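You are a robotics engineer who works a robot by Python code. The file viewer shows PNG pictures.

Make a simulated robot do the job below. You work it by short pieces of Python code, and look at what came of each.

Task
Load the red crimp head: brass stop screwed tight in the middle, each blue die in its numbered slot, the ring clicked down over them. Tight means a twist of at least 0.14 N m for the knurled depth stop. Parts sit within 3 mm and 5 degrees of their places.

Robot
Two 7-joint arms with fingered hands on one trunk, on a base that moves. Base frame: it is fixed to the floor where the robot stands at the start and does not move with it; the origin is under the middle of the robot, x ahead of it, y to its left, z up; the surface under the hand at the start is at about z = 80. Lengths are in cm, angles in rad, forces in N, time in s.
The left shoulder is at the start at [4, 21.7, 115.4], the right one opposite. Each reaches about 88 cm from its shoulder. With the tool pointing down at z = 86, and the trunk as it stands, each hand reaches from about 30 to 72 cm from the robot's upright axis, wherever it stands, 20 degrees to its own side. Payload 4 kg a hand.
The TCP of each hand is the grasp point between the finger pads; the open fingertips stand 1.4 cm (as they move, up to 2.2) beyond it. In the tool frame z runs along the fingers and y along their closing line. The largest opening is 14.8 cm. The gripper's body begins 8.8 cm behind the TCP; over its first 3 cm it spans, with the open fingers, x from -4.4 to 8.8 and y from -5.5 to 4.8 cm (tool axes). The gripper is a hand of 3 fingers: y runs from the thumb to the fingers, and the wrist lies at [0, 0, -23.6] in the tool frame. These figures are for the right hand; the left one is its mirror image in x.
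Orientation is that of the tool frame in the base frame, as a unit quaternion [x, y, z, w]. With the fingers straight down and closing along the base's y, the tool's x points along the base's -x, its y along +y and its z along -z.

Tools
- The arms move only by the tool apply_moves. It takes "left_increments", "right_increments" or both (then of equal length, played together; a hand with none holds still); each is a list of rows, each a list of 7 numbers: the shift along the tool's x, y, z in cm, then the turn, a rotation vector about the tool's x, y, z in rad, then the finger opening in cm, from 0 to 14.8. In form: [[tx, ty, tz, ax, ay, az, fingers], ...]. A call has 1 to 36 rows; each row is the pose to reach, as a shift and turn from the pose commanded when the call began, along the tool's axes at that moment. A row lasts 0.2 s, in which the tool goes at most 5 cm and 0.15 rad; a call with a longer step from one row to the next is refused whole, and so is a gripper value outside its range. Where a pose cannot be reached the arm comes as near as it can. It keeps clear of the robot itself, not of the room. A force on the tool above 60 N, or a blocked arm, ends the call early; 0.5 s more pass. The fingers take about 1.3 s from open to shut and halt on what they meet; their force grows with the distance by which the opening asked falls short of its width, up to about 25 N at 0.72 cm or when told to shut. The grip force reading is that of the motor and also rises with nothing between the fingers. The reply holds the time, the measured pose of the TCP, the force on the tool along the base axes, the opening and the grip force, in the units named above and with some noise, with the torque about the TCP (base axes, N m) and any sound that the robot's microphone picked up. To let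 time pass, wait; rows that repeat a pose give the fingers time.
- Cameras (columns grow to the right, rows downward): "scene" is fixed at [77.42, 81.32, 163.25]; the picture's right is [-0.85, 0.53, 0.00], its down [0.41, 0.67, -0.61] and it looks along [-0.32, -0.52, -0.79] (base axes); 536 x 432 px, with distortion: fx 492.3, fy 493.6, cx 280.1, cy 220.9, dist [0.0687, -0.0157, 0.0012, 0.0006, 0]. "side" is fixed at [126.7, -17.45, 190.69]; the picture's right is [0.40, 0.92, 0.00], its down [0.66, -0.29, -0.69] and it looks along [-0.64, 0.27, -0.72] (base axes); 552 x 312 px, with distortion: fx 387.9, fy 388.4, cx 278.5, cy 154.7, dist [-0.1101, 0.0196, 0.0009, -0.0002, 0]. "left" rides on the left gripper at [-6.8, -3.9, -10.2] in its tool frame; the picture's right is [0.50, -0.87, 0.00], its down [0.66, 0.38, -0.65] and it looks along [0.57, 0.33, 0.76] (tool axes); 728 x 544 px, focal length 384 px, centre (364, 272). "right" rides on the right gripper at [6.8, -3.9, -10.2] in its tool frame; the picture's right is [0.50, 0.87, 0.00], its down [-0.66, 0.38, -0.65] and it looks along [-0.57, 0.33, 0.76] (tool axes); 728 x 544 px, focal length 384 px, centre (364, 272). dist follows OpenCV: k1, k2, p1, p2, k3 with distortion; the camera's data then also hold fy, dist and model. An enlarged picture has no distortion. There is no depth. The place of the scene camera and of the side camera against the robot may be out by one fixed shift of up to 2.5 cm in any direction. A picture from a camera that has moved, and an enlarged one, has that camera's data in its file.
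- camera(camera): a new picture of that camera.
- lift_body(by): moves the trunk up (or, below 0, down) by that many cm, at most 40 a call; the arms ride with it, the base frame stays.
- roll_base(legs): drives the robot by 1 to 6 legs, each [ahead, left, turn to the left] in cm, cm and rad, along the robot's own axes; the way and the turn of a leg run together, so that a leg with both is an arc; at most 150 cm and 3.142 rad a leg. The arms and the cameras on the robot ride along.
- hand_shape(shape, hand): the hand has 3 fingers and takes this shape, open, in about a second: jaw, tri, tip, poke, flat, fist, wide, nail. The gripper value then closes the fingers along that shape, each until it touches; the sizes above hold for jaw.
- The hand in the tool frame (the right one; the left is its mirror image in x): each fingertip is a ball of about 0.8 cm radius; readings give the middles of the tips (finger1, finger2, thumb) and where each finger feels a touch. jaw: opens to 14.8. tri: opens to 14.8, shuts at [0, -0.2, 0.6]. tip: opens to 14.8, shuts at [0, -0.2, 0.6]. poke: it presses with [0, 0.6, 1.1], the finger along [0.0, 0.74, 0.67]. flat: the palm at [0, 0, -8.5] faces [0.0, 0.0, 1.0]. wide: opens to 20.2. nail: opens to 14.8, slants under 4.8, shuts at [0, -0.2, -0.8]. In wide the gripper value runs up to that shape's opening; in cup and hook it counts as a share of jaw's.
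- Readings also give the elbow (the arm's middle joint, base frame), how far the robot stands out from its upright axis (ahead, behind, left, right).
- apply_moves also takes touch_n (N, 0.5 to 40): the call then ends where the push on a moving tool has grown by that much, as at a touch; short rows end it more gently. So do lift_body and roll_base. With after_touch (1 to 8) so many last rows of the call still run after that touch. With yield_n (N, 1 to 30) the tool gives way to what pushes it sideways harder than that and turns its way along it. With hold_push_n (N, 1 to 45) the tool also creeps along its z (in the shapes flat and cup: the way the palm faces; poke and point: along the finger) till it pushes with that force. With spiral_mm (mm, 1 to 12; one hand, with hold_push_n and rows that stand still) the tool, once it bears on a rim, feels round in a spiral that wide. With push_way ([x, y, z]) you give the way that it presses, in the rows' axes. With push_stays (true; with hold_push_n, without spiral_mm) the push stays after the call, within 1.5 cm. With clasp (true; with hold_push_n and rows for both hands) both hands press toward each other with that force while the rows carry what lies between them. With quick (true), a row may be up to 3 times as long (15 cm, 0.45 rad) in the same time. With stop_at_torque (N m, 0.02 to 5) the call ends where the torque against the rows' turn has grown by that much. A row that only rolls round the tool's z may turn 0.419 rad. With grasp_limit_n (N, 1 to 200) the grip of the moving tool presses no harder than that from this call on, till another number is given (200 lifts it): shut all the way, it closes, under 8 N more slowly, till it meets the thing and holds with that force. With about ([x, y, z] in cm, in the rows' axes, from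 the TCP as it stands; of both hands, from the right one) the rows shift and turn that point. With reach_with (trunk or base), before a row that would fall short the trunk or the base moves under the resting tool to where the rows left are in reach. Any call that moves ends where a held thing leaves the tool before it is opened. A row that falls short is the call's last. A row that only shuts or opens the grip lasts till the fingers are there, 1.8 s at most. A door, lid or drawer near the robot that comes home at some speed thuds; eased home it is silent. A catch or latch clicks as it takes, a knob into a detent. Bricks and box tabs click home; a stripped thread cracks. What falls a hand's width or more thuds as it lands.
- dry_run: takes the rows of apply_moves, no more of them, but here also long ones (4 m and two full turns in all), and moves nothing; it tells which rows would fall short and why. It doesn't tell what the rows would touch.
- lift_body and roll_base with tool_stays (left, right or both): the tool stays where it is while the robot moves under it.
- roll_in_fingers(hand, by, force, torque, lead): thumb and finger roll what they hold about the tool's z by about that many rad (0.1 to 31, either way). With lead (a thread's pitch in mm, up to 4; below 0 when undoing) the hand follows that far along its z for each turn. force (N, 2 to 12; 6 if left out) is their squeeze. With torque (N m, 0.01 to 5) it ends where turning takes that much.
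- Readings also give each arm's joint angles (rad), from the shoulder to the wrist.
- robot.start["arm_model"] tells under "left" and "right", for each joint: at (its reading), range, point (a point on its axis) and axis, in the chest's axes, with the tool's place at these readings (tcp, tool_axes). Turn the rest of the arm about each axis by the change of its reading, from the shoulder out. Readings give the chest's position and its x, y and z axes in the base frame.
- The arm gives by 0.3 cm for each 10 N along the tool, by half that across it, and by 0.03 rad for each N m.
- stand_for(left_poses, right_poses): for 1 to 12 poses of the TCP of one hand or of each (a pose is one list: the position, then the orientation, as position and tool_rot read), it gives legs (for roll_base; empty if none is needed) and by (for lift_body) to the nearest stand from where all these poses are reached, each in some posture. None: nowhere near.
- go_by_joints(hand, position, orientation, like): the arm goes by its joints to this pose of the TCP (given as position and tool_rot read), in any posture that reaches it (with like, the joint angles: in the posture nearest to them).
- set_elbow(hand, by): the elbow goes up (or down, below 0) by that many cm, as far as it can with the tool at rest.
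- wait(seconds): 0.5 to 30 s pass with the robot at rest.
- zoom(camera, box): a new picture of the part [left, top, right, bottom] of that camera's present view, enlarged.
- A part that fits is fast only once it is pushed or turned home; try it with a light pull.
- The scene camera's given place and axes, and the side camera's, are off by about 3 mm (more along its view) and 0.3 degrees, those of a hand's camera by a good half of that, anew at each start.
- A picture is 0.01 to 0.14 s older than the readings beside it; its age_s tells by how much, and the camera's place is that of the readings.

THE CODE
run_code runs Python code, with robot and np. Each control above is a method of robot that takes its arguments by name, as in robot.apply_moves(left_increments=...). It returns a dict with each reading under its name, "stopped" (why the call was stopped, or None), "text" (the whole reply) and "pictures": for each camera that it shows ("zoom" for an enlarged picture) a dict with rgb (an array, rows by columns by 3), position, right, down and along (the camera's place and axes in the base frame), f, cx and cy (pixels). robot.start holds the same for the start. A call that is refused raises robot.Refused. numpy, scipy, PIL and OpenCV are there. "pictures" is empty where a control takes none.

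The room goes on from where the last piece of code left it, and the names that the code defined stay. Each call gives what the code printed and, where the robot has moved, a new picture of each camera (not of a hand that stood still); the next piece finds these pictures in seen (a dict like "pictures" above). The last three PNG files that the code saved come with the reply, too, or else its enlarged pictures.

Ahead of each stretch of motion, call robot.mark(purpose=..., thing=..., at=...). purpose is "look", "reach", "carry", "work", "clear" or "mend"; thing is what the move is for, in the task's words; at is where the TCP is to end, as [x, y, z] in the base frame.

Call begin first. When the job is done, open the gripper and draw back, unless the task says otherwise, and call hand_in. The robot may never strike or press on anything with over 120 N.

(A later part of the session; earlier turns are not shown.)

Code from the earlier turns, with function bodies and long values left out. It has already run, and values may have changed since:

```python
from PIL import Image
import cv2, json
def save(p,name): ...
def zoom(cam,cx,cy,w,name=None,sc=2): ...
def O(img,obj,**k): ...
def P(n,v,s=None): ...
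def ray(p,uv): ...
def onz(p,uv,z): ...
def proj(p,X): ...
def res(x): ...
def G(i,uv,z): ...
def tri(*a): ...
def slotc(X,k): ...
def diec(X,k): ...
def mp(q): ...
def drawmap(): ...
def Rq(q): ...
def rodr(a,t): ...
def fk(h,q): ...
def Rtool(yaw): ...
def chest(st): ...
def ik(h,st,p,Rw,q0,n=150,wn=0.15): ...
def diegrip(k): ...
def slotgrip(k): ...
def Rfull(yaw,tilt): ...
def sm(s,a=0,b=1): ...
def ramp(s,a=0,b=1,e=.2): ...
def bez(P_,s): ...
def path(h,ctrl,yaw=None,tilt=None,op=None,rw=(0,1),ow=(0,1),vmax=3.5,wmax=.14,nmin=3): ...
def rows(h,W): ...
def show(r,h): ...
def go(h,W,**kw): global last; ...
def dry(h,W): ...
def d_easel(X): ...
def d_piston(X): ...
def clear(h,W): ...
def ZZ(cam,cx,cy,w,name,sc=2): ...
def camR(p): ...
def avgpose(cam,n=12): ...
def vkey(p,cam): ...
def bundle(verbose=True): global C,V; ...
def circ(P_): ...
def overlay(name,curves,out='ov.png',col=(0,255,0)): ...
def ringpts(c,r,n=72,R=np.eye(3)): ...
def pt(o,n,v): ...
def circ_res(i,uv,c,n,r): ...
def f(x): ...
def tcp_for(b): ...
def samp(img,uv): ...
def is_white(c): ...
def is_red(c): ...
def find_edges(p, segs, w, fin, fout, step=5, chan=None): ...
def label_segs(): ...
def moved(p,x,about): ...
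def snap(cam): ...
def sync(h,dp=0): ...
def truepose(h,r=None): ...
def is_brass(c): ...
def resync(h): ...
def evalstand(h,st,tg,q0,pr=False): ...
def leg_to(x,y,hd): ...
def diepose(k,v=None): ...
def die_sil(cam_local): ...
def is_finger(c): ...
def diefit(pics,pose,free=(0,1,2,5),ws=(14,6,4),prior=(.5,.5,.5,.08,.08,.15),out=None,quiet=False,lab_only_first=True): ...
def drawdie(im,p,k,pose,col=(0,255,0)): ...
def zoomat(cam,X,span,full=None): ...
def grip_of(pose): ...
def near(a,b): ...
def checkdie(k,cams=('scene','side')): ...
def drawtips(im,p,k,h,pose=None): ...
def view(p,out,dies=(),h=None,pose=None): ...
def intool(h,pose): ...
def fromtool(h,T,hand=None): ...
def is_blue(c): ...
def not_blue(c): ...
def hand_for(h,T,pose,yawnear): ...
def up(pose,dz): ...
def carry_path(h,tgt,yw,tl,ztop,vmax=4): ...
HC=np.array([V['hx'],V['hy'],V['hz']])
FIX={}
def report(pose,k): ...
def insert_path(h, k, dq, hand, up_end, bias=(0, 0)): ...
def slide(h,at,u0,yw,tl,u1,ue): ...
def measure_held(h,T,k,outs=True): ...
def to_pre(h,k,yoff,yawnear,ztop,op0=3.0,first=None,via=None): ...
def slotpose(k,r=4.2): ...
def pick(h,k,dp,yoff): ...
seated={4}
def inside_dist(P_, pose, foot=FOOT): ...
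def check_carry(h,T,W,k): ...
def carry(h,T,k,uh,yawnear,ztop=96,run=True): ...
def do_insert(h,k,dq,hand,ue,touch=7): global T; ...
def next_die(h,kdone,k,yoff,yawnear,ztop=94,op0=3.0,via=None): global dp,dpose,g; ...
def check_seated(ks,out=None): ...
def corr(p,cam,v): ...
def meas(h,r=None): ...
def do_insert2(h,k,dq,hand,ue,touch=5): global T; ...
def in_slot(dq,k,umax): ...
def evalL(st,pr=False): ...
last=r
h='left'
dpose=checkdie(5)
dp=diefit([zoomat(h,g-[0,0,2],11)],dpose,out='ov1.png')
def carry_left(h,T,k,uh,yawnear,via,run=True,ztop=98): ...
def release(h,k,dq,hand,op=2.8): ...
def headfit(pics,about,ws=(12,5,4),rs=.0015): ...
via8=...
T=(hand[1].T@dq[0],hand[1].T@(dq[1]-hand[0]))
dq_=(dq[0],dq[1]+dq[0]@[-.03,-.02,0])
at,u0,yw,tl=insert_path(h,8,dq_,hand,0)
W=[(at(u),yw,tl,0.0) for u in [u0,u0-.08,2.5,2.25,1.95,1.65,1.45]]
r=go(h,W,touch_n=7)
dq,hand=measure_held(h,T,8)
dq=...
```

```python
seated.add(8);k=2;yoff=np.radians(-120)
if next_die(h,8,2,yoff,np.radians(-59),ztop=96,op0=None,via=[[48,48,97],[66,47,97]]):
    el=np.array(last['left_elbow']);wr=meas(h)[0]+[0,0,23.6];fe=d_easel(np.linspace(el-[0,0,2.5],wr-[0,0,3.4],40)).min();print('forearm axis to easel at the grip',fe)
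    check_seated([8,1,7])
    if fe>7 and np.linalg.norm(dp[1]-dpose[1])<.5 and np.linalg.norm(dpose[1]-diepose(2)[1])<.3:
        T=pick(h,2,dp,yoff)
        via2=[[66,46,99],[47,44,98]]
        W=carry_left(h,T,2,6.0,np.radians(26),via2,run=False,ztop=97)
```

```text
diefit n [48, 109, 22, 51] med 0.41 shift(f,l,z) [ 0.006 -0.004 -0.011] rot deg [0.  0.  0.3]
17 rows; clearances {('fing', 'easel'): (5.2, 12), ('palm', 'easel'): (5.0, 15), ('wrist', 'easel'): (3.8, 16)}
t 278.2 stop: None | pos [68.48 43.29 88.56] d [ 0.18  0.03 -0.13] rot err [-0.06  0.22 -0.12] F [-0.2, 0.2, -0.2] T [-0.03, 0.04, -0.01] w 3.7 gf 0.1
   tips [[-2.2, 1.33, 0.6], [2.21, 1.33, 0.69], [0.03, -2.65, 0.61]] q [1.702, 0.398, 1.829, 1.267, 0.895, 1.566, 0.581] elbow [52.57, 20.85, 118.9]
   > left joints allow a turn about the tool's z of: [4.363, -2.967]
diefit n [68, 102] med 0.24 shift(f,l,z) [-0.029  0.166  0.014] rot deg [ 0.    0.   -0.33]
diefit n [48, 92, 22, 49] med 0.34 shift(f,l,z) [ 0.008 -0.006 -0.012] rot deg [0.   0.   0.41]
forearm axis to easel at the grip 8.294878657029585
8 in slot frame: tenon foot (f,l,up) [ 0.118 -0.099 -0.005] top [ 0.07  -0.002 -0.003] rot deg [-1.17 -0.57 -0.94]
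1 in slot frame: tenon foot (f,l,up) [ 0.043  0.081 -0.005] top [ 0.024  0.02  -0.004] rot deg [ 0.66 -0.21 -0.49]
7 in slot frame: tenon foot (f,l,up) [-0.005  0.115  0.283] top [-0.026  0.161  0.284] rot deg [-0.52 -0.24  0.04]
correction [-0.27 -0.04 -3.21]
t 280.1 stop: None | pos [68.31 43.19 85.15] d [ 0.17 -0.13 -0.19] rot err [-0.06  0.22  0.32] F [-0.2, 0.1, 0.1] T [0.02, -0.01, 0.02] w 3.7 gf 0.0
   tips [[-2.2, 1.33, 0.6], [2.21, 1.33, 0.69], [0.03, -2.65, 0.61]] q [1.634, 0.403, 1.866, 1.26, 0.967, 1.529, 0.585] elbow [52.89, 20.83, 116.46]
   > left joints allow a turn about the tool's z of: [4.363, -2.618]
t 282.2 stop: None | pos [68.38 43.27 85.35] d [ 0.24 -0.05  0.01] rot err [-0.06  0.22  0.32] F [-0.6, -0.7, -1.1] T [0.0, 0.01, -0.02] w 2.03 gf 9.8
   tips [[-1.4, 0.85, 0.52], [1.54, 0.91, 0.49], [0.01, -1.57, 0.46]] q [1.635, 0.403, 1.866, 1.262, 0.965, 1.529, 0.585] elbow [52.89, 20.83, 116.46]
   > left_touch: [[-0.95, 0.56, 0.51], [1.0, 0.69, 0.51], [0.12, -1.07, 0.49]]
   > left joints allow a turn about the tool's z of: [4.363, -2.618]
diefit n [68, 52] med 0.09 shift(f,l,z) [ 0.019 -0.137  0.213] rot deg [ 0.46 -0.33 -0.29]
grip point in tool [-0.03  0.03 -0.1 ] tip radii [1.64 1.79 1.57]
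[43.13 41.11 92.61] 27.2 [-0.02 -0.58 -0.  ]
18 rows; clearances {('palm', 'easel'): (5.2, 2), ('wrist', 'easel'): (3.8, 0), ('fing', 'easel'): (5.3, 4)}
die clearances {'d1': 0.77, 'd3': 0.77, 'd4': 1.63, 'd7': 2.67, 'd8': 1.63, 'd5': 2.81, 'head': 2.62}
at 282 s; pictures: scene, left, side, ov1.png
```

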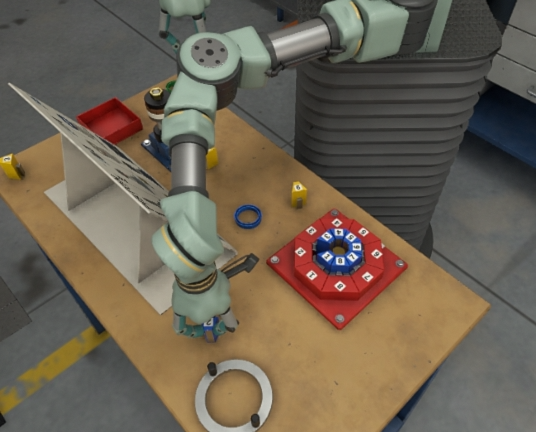

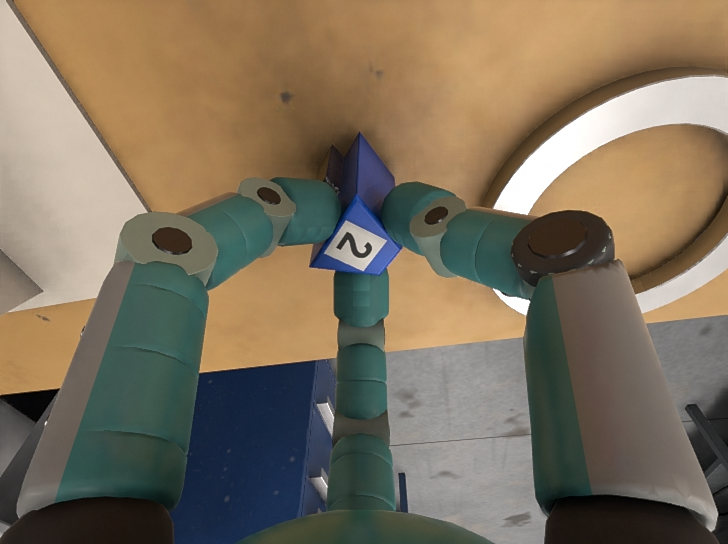

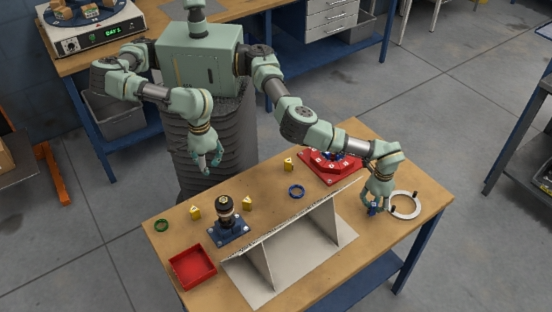

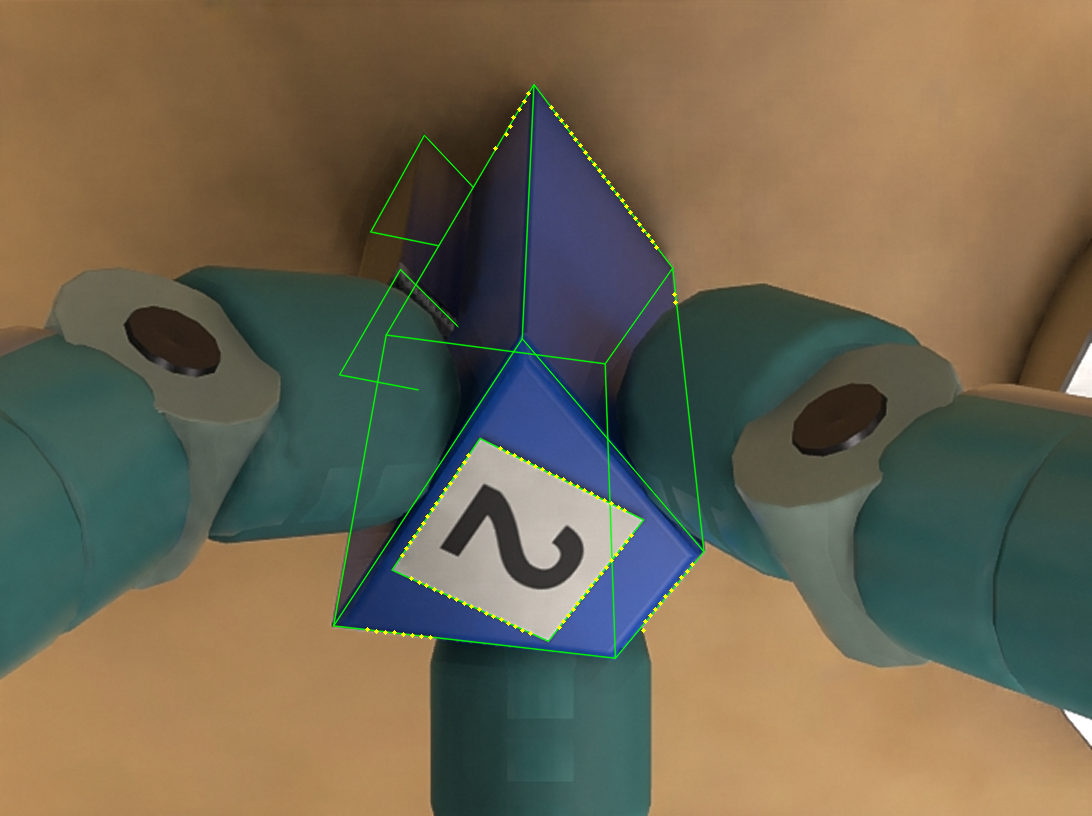

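```python
r=carry_left(h,T,2,6.1,np.radians(26),via2,ztop=97)
dq,hand=measure_held(h,T,2);check_seated([7,8,6,5])
```

```text
[43.13 41.11 92.71] 27.2 [-0.02 -0.58 -0.  ]
18 rows; clearances {('palm', 'easel'): (5.2, 2), ('wrist', 'easel'): (3.8, 0), ('fing', 'easel'): (5.3, 4)}
die clearances {'d1': 0.87, 'd3': 0.87, 'd4': 1.63, 'd7': 2.67, 'd8': 1.63, 'd5': 2.81, 'head': 2.72}
t 286.5 stop: None | pos [43.01 41.04 92.72] d [-0.12 -0.07  0.01] rot err [-0.    0.32 -0.23] F [-0.3, 0.0, -2.2] T [-0.03, 0.02, 0.01] w 2.05 gf 14.1
   tips [[-1.4, 0.85, 0.52], [1.45, 0.78, 0.56], [0.01, -1.57, 0.46]] q [1.71, 0.229, 1.588, 2.34, 0.981, 1.738, 1.061] elbow [51.34, 15.11, 120.07]
   > left_touch: [[-0.91, 0.48, 0.53], [1.07, 0.45, 0.5], [0.17, -1.1, 0.5]]
   > left joints allow a turn about the tool's z of: [6.283, -2.618]
headfit labels [2, 3, 4, 5, 7, 8] n 110 med 0.48 dp [ 0.081  0.091 -0.042] dr deg [ 0.02 -0.03  0.03]
diefit n [68, 48] med 0.09 shift(f,l,z) [0.038 0.015 0.053] rot deg [-0.53  1.17  0.99]
in slot frame: tenon foot (f,l,up) [0.176 0.043 6.254] top [0.255 0.082 6.247] rot deg [-0.38  0.91  0.79]
diefit n [68, 46, 42, 21, 1] med 0.3 shift(f,l,z) [ 0.028 -0.044 -0.064] rot deg [-0.03 -0.44 -0.03]
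in slot frame: tenon foot (f,l,up) [ 2.380e-01 -2.000e-03  6.178e+00] top [0.279 0.039 6.175] rot deg [-0.41  0.47  0.77]
7 in slot frame: tenon foot (f,l,up) [0.042 0.015 0.117] top [0.036 0.063 0.117] rot deg [-0.55 -0.07  0.01]
8 in slot frame: tenon foot (f,l,up) [ 0.122 -0.075 -0.014] top [ 0.076 -0.004 -0.012] rot deg [-0.87 -0.54 -0.84]
6 in slot frame: tenon foot (f,l,up) [-0.039 -0.045  0.075] top [0.091 0.023 0.063] rot deg [-0.82  1.48 -0.53]
5 in slot frame: tenon foot (f,l,up) [-0.014  0.036  0.013] top [0.12  0.028 0.001] rot deg [0.2  1.54 1.2 ]
at 287 s; pictures: scene, left, side, ov1.png, ov2.png, ov3.png
```

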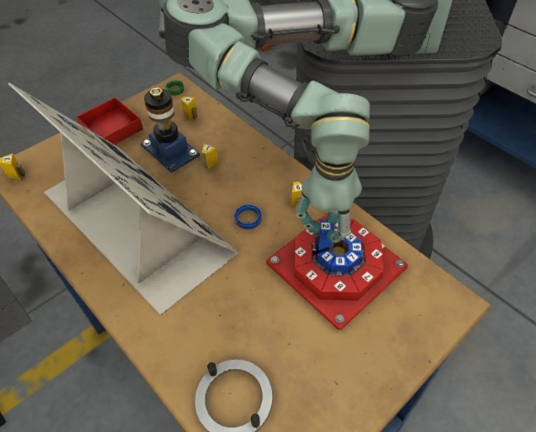

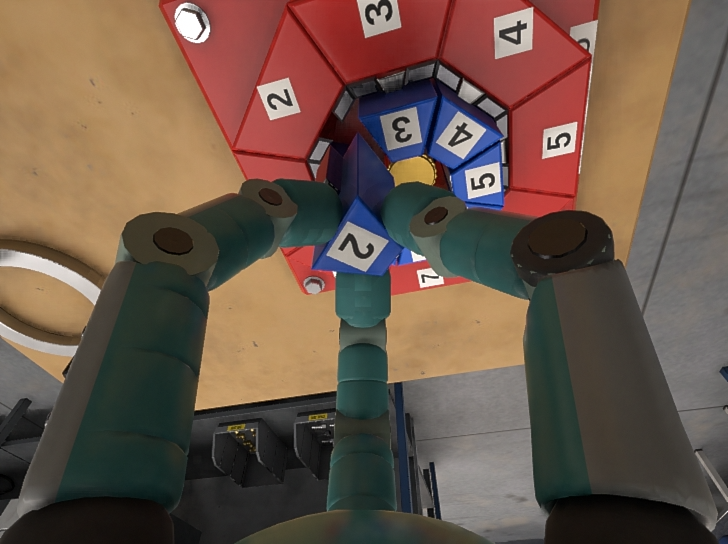

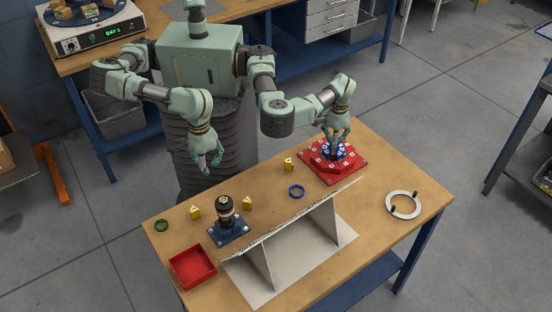

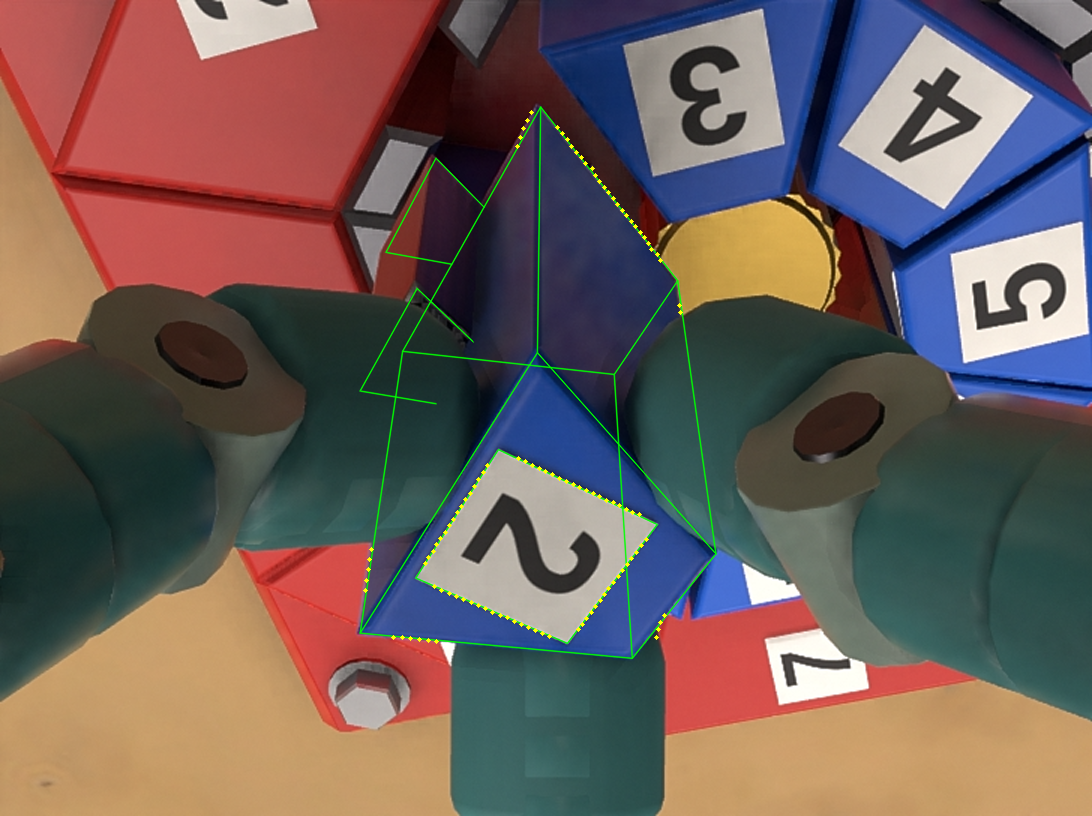

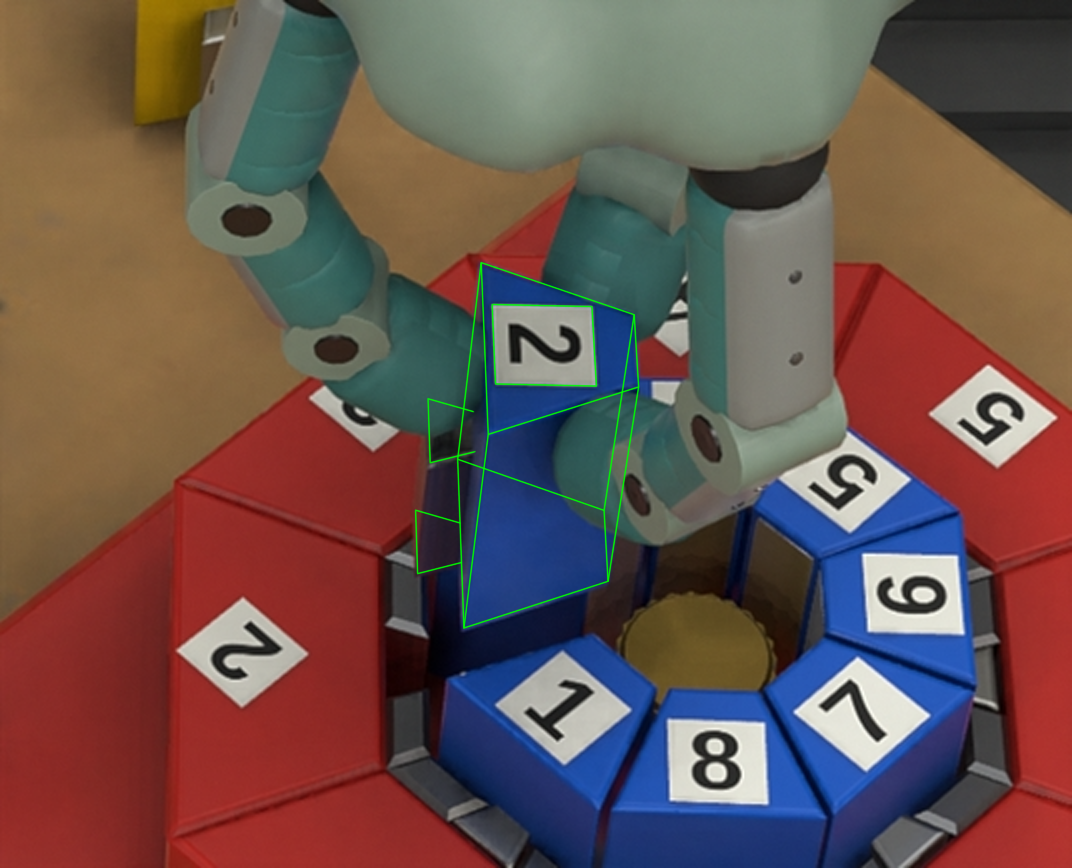

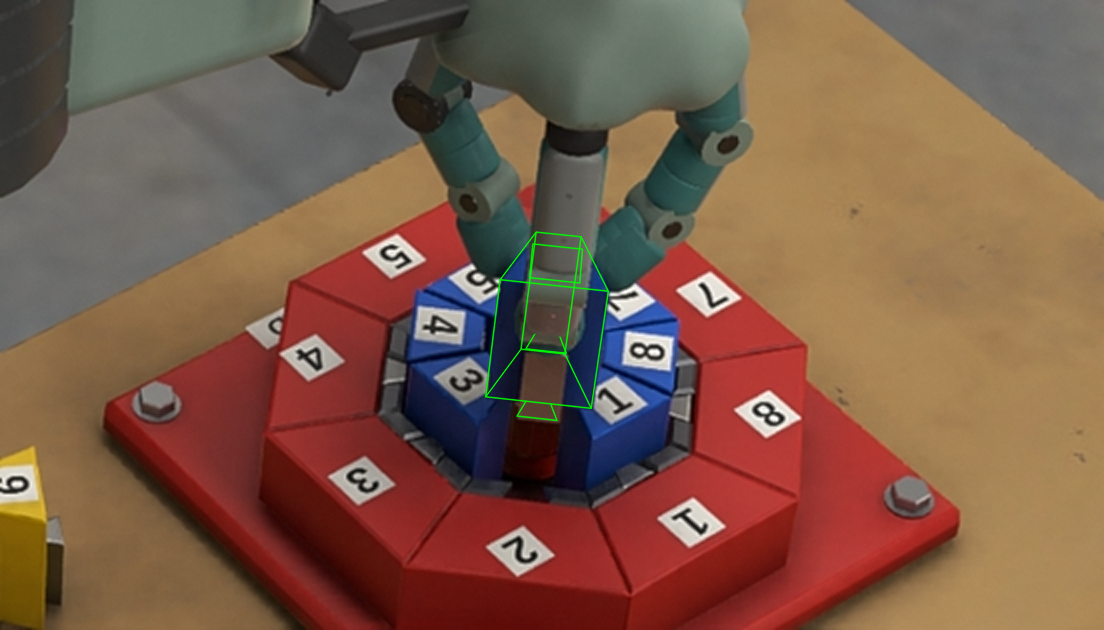

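```python
robot.mark(purpose='carry',thing='blue die 2',at=[42.7,41.3,88.3])
dq_=(dq[0],dq[1]+dq[0]@[-.02,0,0])
r=do_insert2(h,2,dq_,hand,1.7)
T=(hand[1].T@dq[0],hand[1].T@(dq[1]-hand[0]))
dq,hand=measure_held(h,T,2)
print(r['stopped'],in_slot(dq,2,1.9))
```

```text
t 290.4 stop: None | pos [43.17 41.04 88.17] d [ 0.01 -0.04 -0.12] rot err [ 0.28  0.05 -0.02] F [-0.3, -0.7, -2.3] T [-0.02, 0.02, -0.05] w 2.0 gf 14.2
   tips [[-1.41, 0.68, 0.52], [1.45, 0.78, 0.56], [0.01, -1.57, 0.46]] q [1.587, 0.23, 1.702, 2.321, 1.11, 1.759, 1.051] elbow [51.65, 15.03, 115.42]
   > left_touch: [[-0.89, 0.45, 0.53], [1.1, 0.51, 0.51], [0.1, -1.1, 0.47]]
   > left joints allow a turn about the tool's z of: [4.363, -2.618]
headfit labels [1, 2, 3, 4, 5, 7, 8] n 159 med 0.44 dp [-0.039 -0.021  0.118] dr deg [ 0.02 -0.01 -0.  ]
diefit n [67, 17] med 0.08 shift(f,l,z) [-0.015  0.066 -0.009] rot deg [ 0.68  0.21 -1.28]
in slot frame: tenon foot (f,l,up) [ 0.033 -0.005  1.737] top [ 0.055 -0.038  1.735] rot deg [ 0.3   0.26 -1.1 ]
diefit n [67, 17, 42, 13] med 0.24 shift(f,l,z) [ 0.023 -0.037 -0.048] rot deg [-0.22 -0.4  -0.18]
in slot frame: tenon foot (f,l,up) [ 0.085 -0.055  1.678] top [ 0.074 -0.069  1.679] rot deg [ 0.08 -0.13 -1.28]
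None True
at 290 s; pictures: scene, left, side, ov1.png, ov2.png, ov3.png
```

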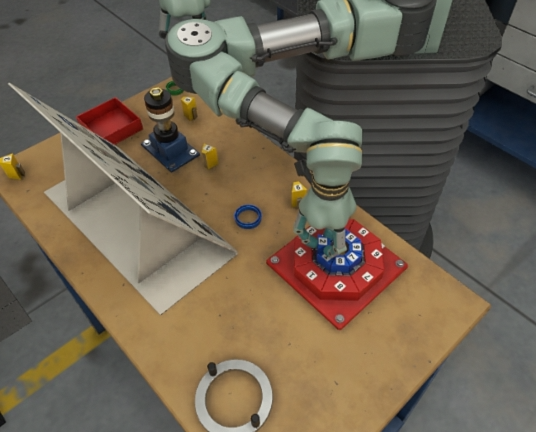

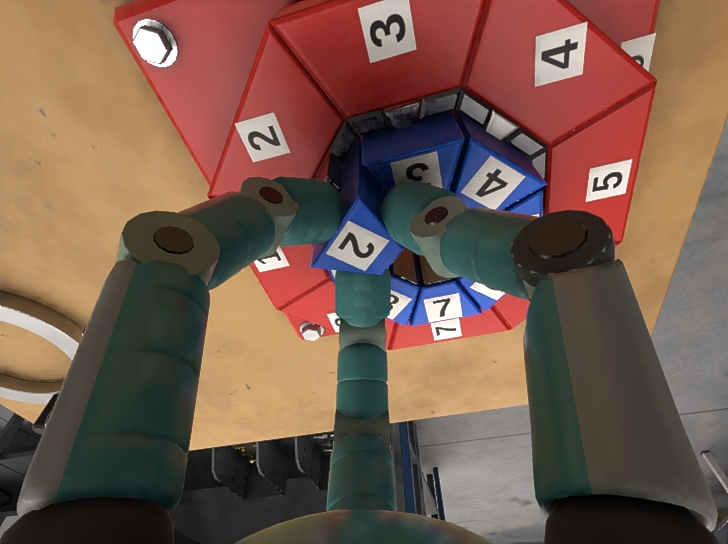

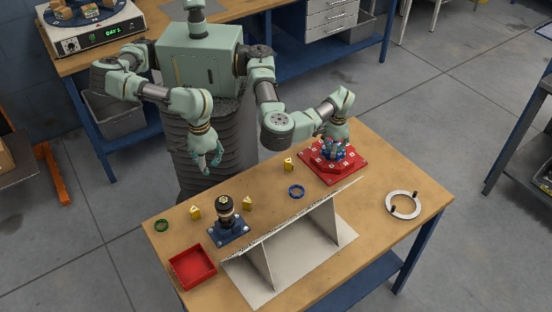

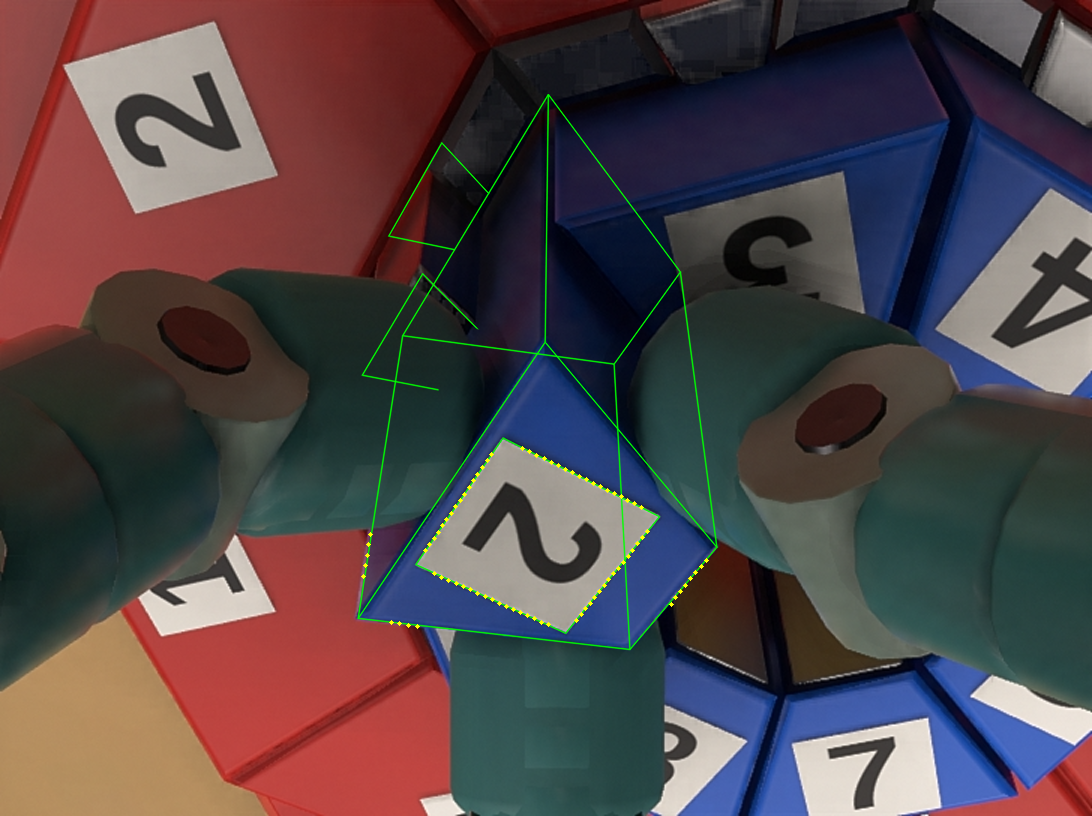

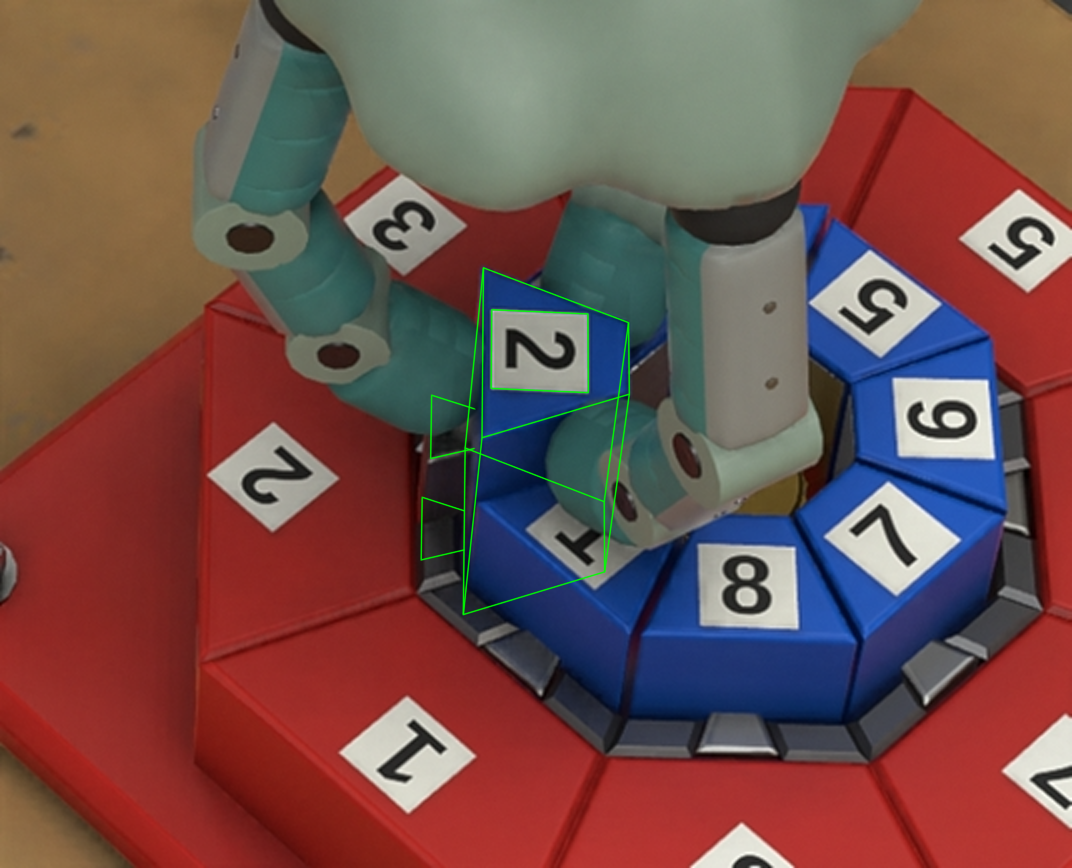

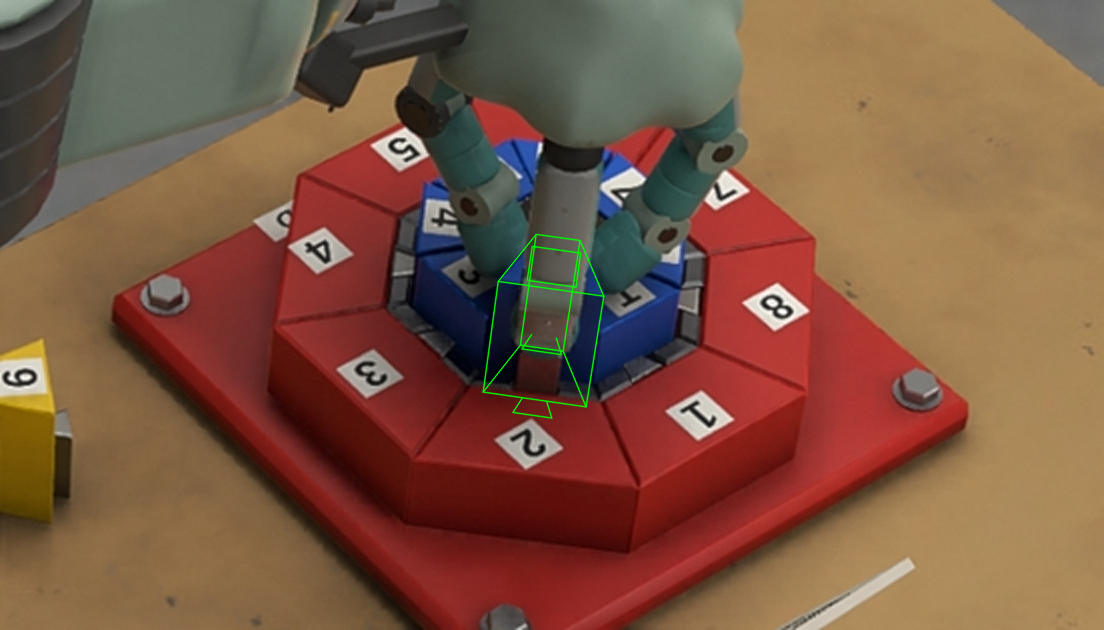

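```python
dq=release(h,2,dq,hand)
```

```text
t 291.5 stop: None | pos [43.28 41.16 88.23] d [ 0.12  0.08 -0.06] rot err [0.28 0.05 0.14] F [1.1, -0.7, 0.1] T [0.01, 0.03, 0.02] w 2.7 gf 0.0
   tips [[-1.81, 1.07, 0.45], [1.77, 1.04, 0.62], [-0.01, -2.14, 0.58]] q [1.583, 0.229, 1.703, 2.323, 1.114, 1.759, 1.052] elbow [51.78, 14.89, 115.36]
   > left joints allow a turn about the tool's z of: [4.363, -2.618]
headfit labels [1, 2, 3, 4, 5, 6, 7, 8] n 168 med 0.44 dp [-0.036  0.04  -0.017] dr deg [ 0.05 -0.02 -0.01]
diefit n [68, 8, 37, 16, 1] med 0.22 shift(f,l,z) [ 0.078 -0.046  0.002] rot deg [-0.26 -0.56 -1.87]
in slot frame: tenon foot (f,l,up) [ 0.123 -0.02  -0.012] top [ 0.073 -0.008 -0.009] rot deg [-0.26 -0.56 -1.87]
at 292 s; pictures: scene, left, side, ov1.png, ov2.png, ov3.png
```

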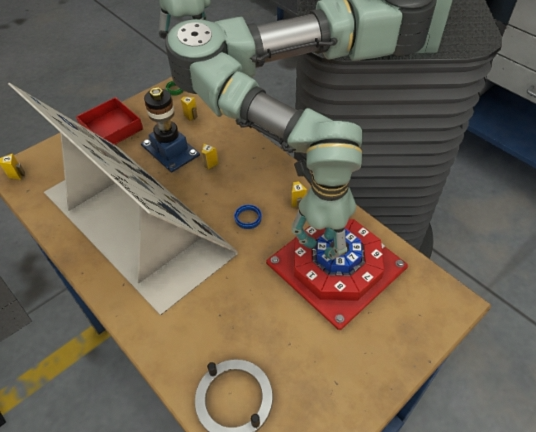

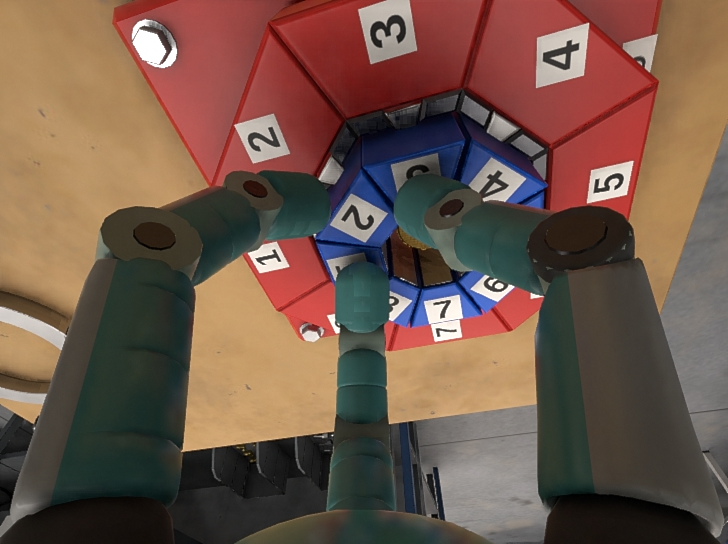

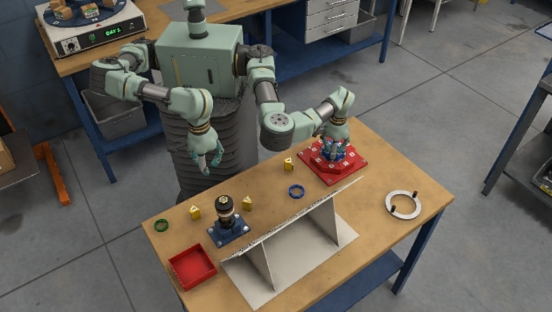

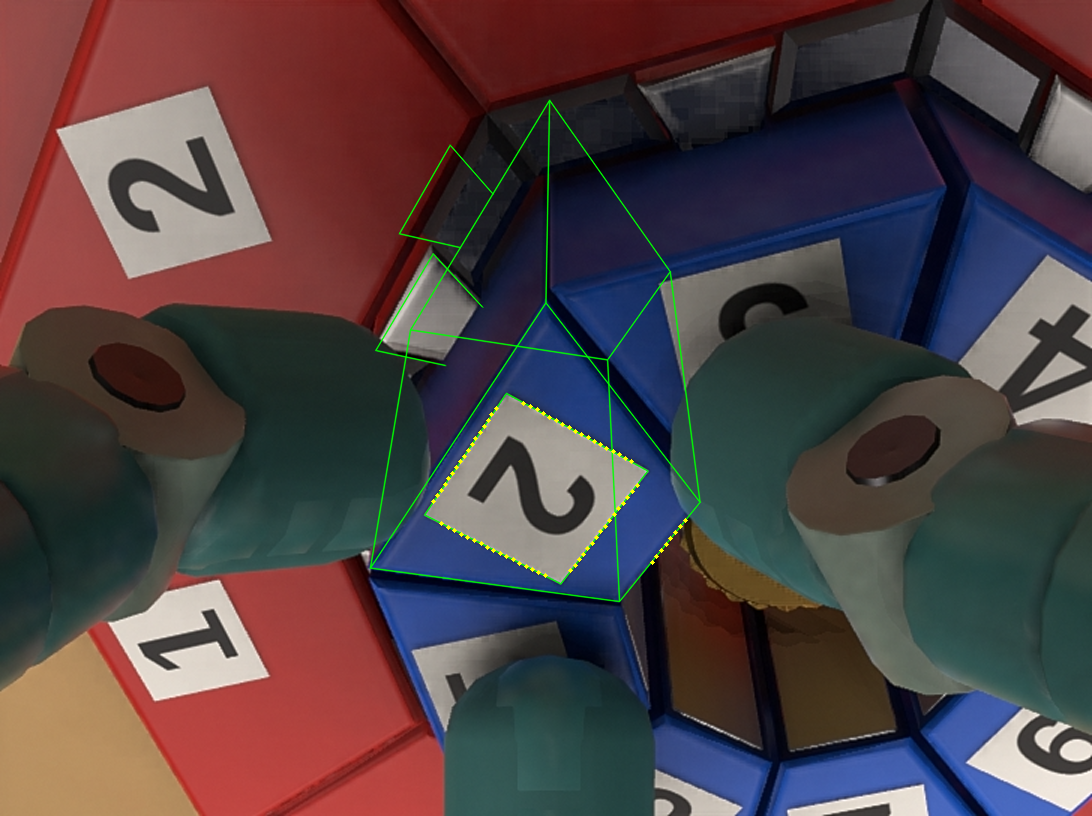

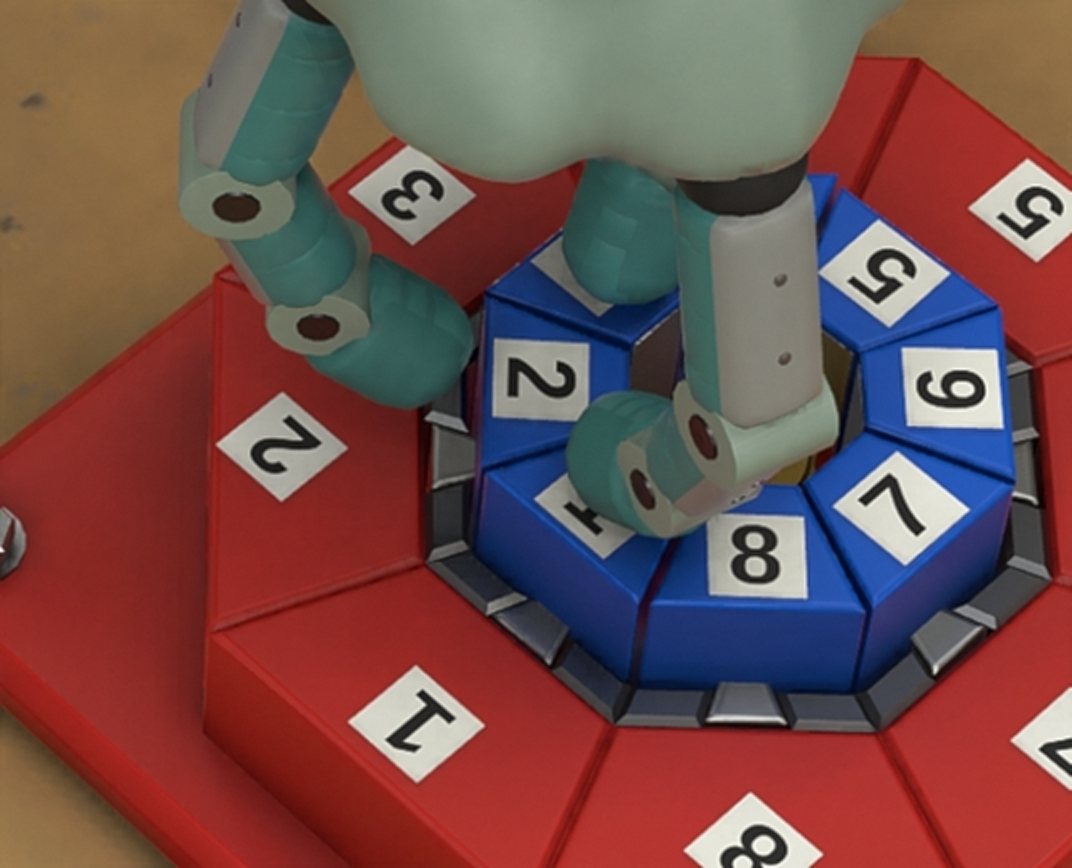

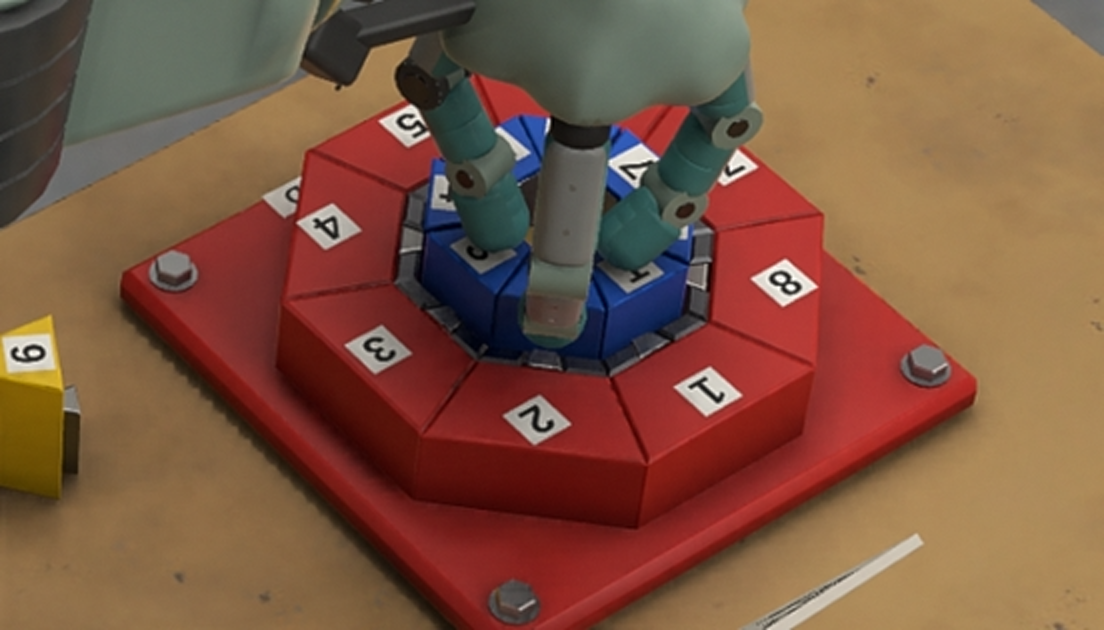

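```python
seated.add(2)
print(FIX)
```

```text
{'scene': array([ 9.67148511e-03,  4.62043654e-03,  1.96823039e-02, -8.97401615e-06,
        3.44630674e-05,  2.11391071e-04]), 'side': array([ 4.44621628e-03, -1.59542873e-02,  2.77058463e-02, -1.41777790e-05,
       -4.83954447e-05,  7.13609172e-05])}
at 292 s; pictures: none, as the robot has not moved
```

```python
RC=np.array([70.15,55.05,81.2])
ps=zoomat('scene',RC+[0,0,1],19);ps=moved(ps,FIX['scene'],HC)
pd=zoomat('side',RC+[0,0,1],19);pd=moved(pd,FIX['side'],HC)
def ov(p,curves,out,k=2,cols=None):
    im=cv2.resize(np.asarray(p['rgb']).astype(np.uint8),None,fx=k,fy=k,interpolation=cv2.INTER_CUBIC)
    for i,c in enumerate(curves):
        uv=proj(p,np.array(c))*k-.5
        cv2.polylines(im,[(uv*16).astype(np.int32)],False,(0,255,0) if cols is None else cols[i],1,cv2.LINE_AA,4)
    Image.fromarray(im).save(out)
ov(ps,[],'r1.png');ov(pd,[],'r2.png')
pe=zoomat('side',[63,12,93],50);ov(pe,[],'r3.png')
print(ps['rgb'].shape,pd['rgb'].shape)
```

```text
(434, 536, 3) (315, 552, 3)
at 292 s; pictures: r1.png, r2.png, r3.png
```

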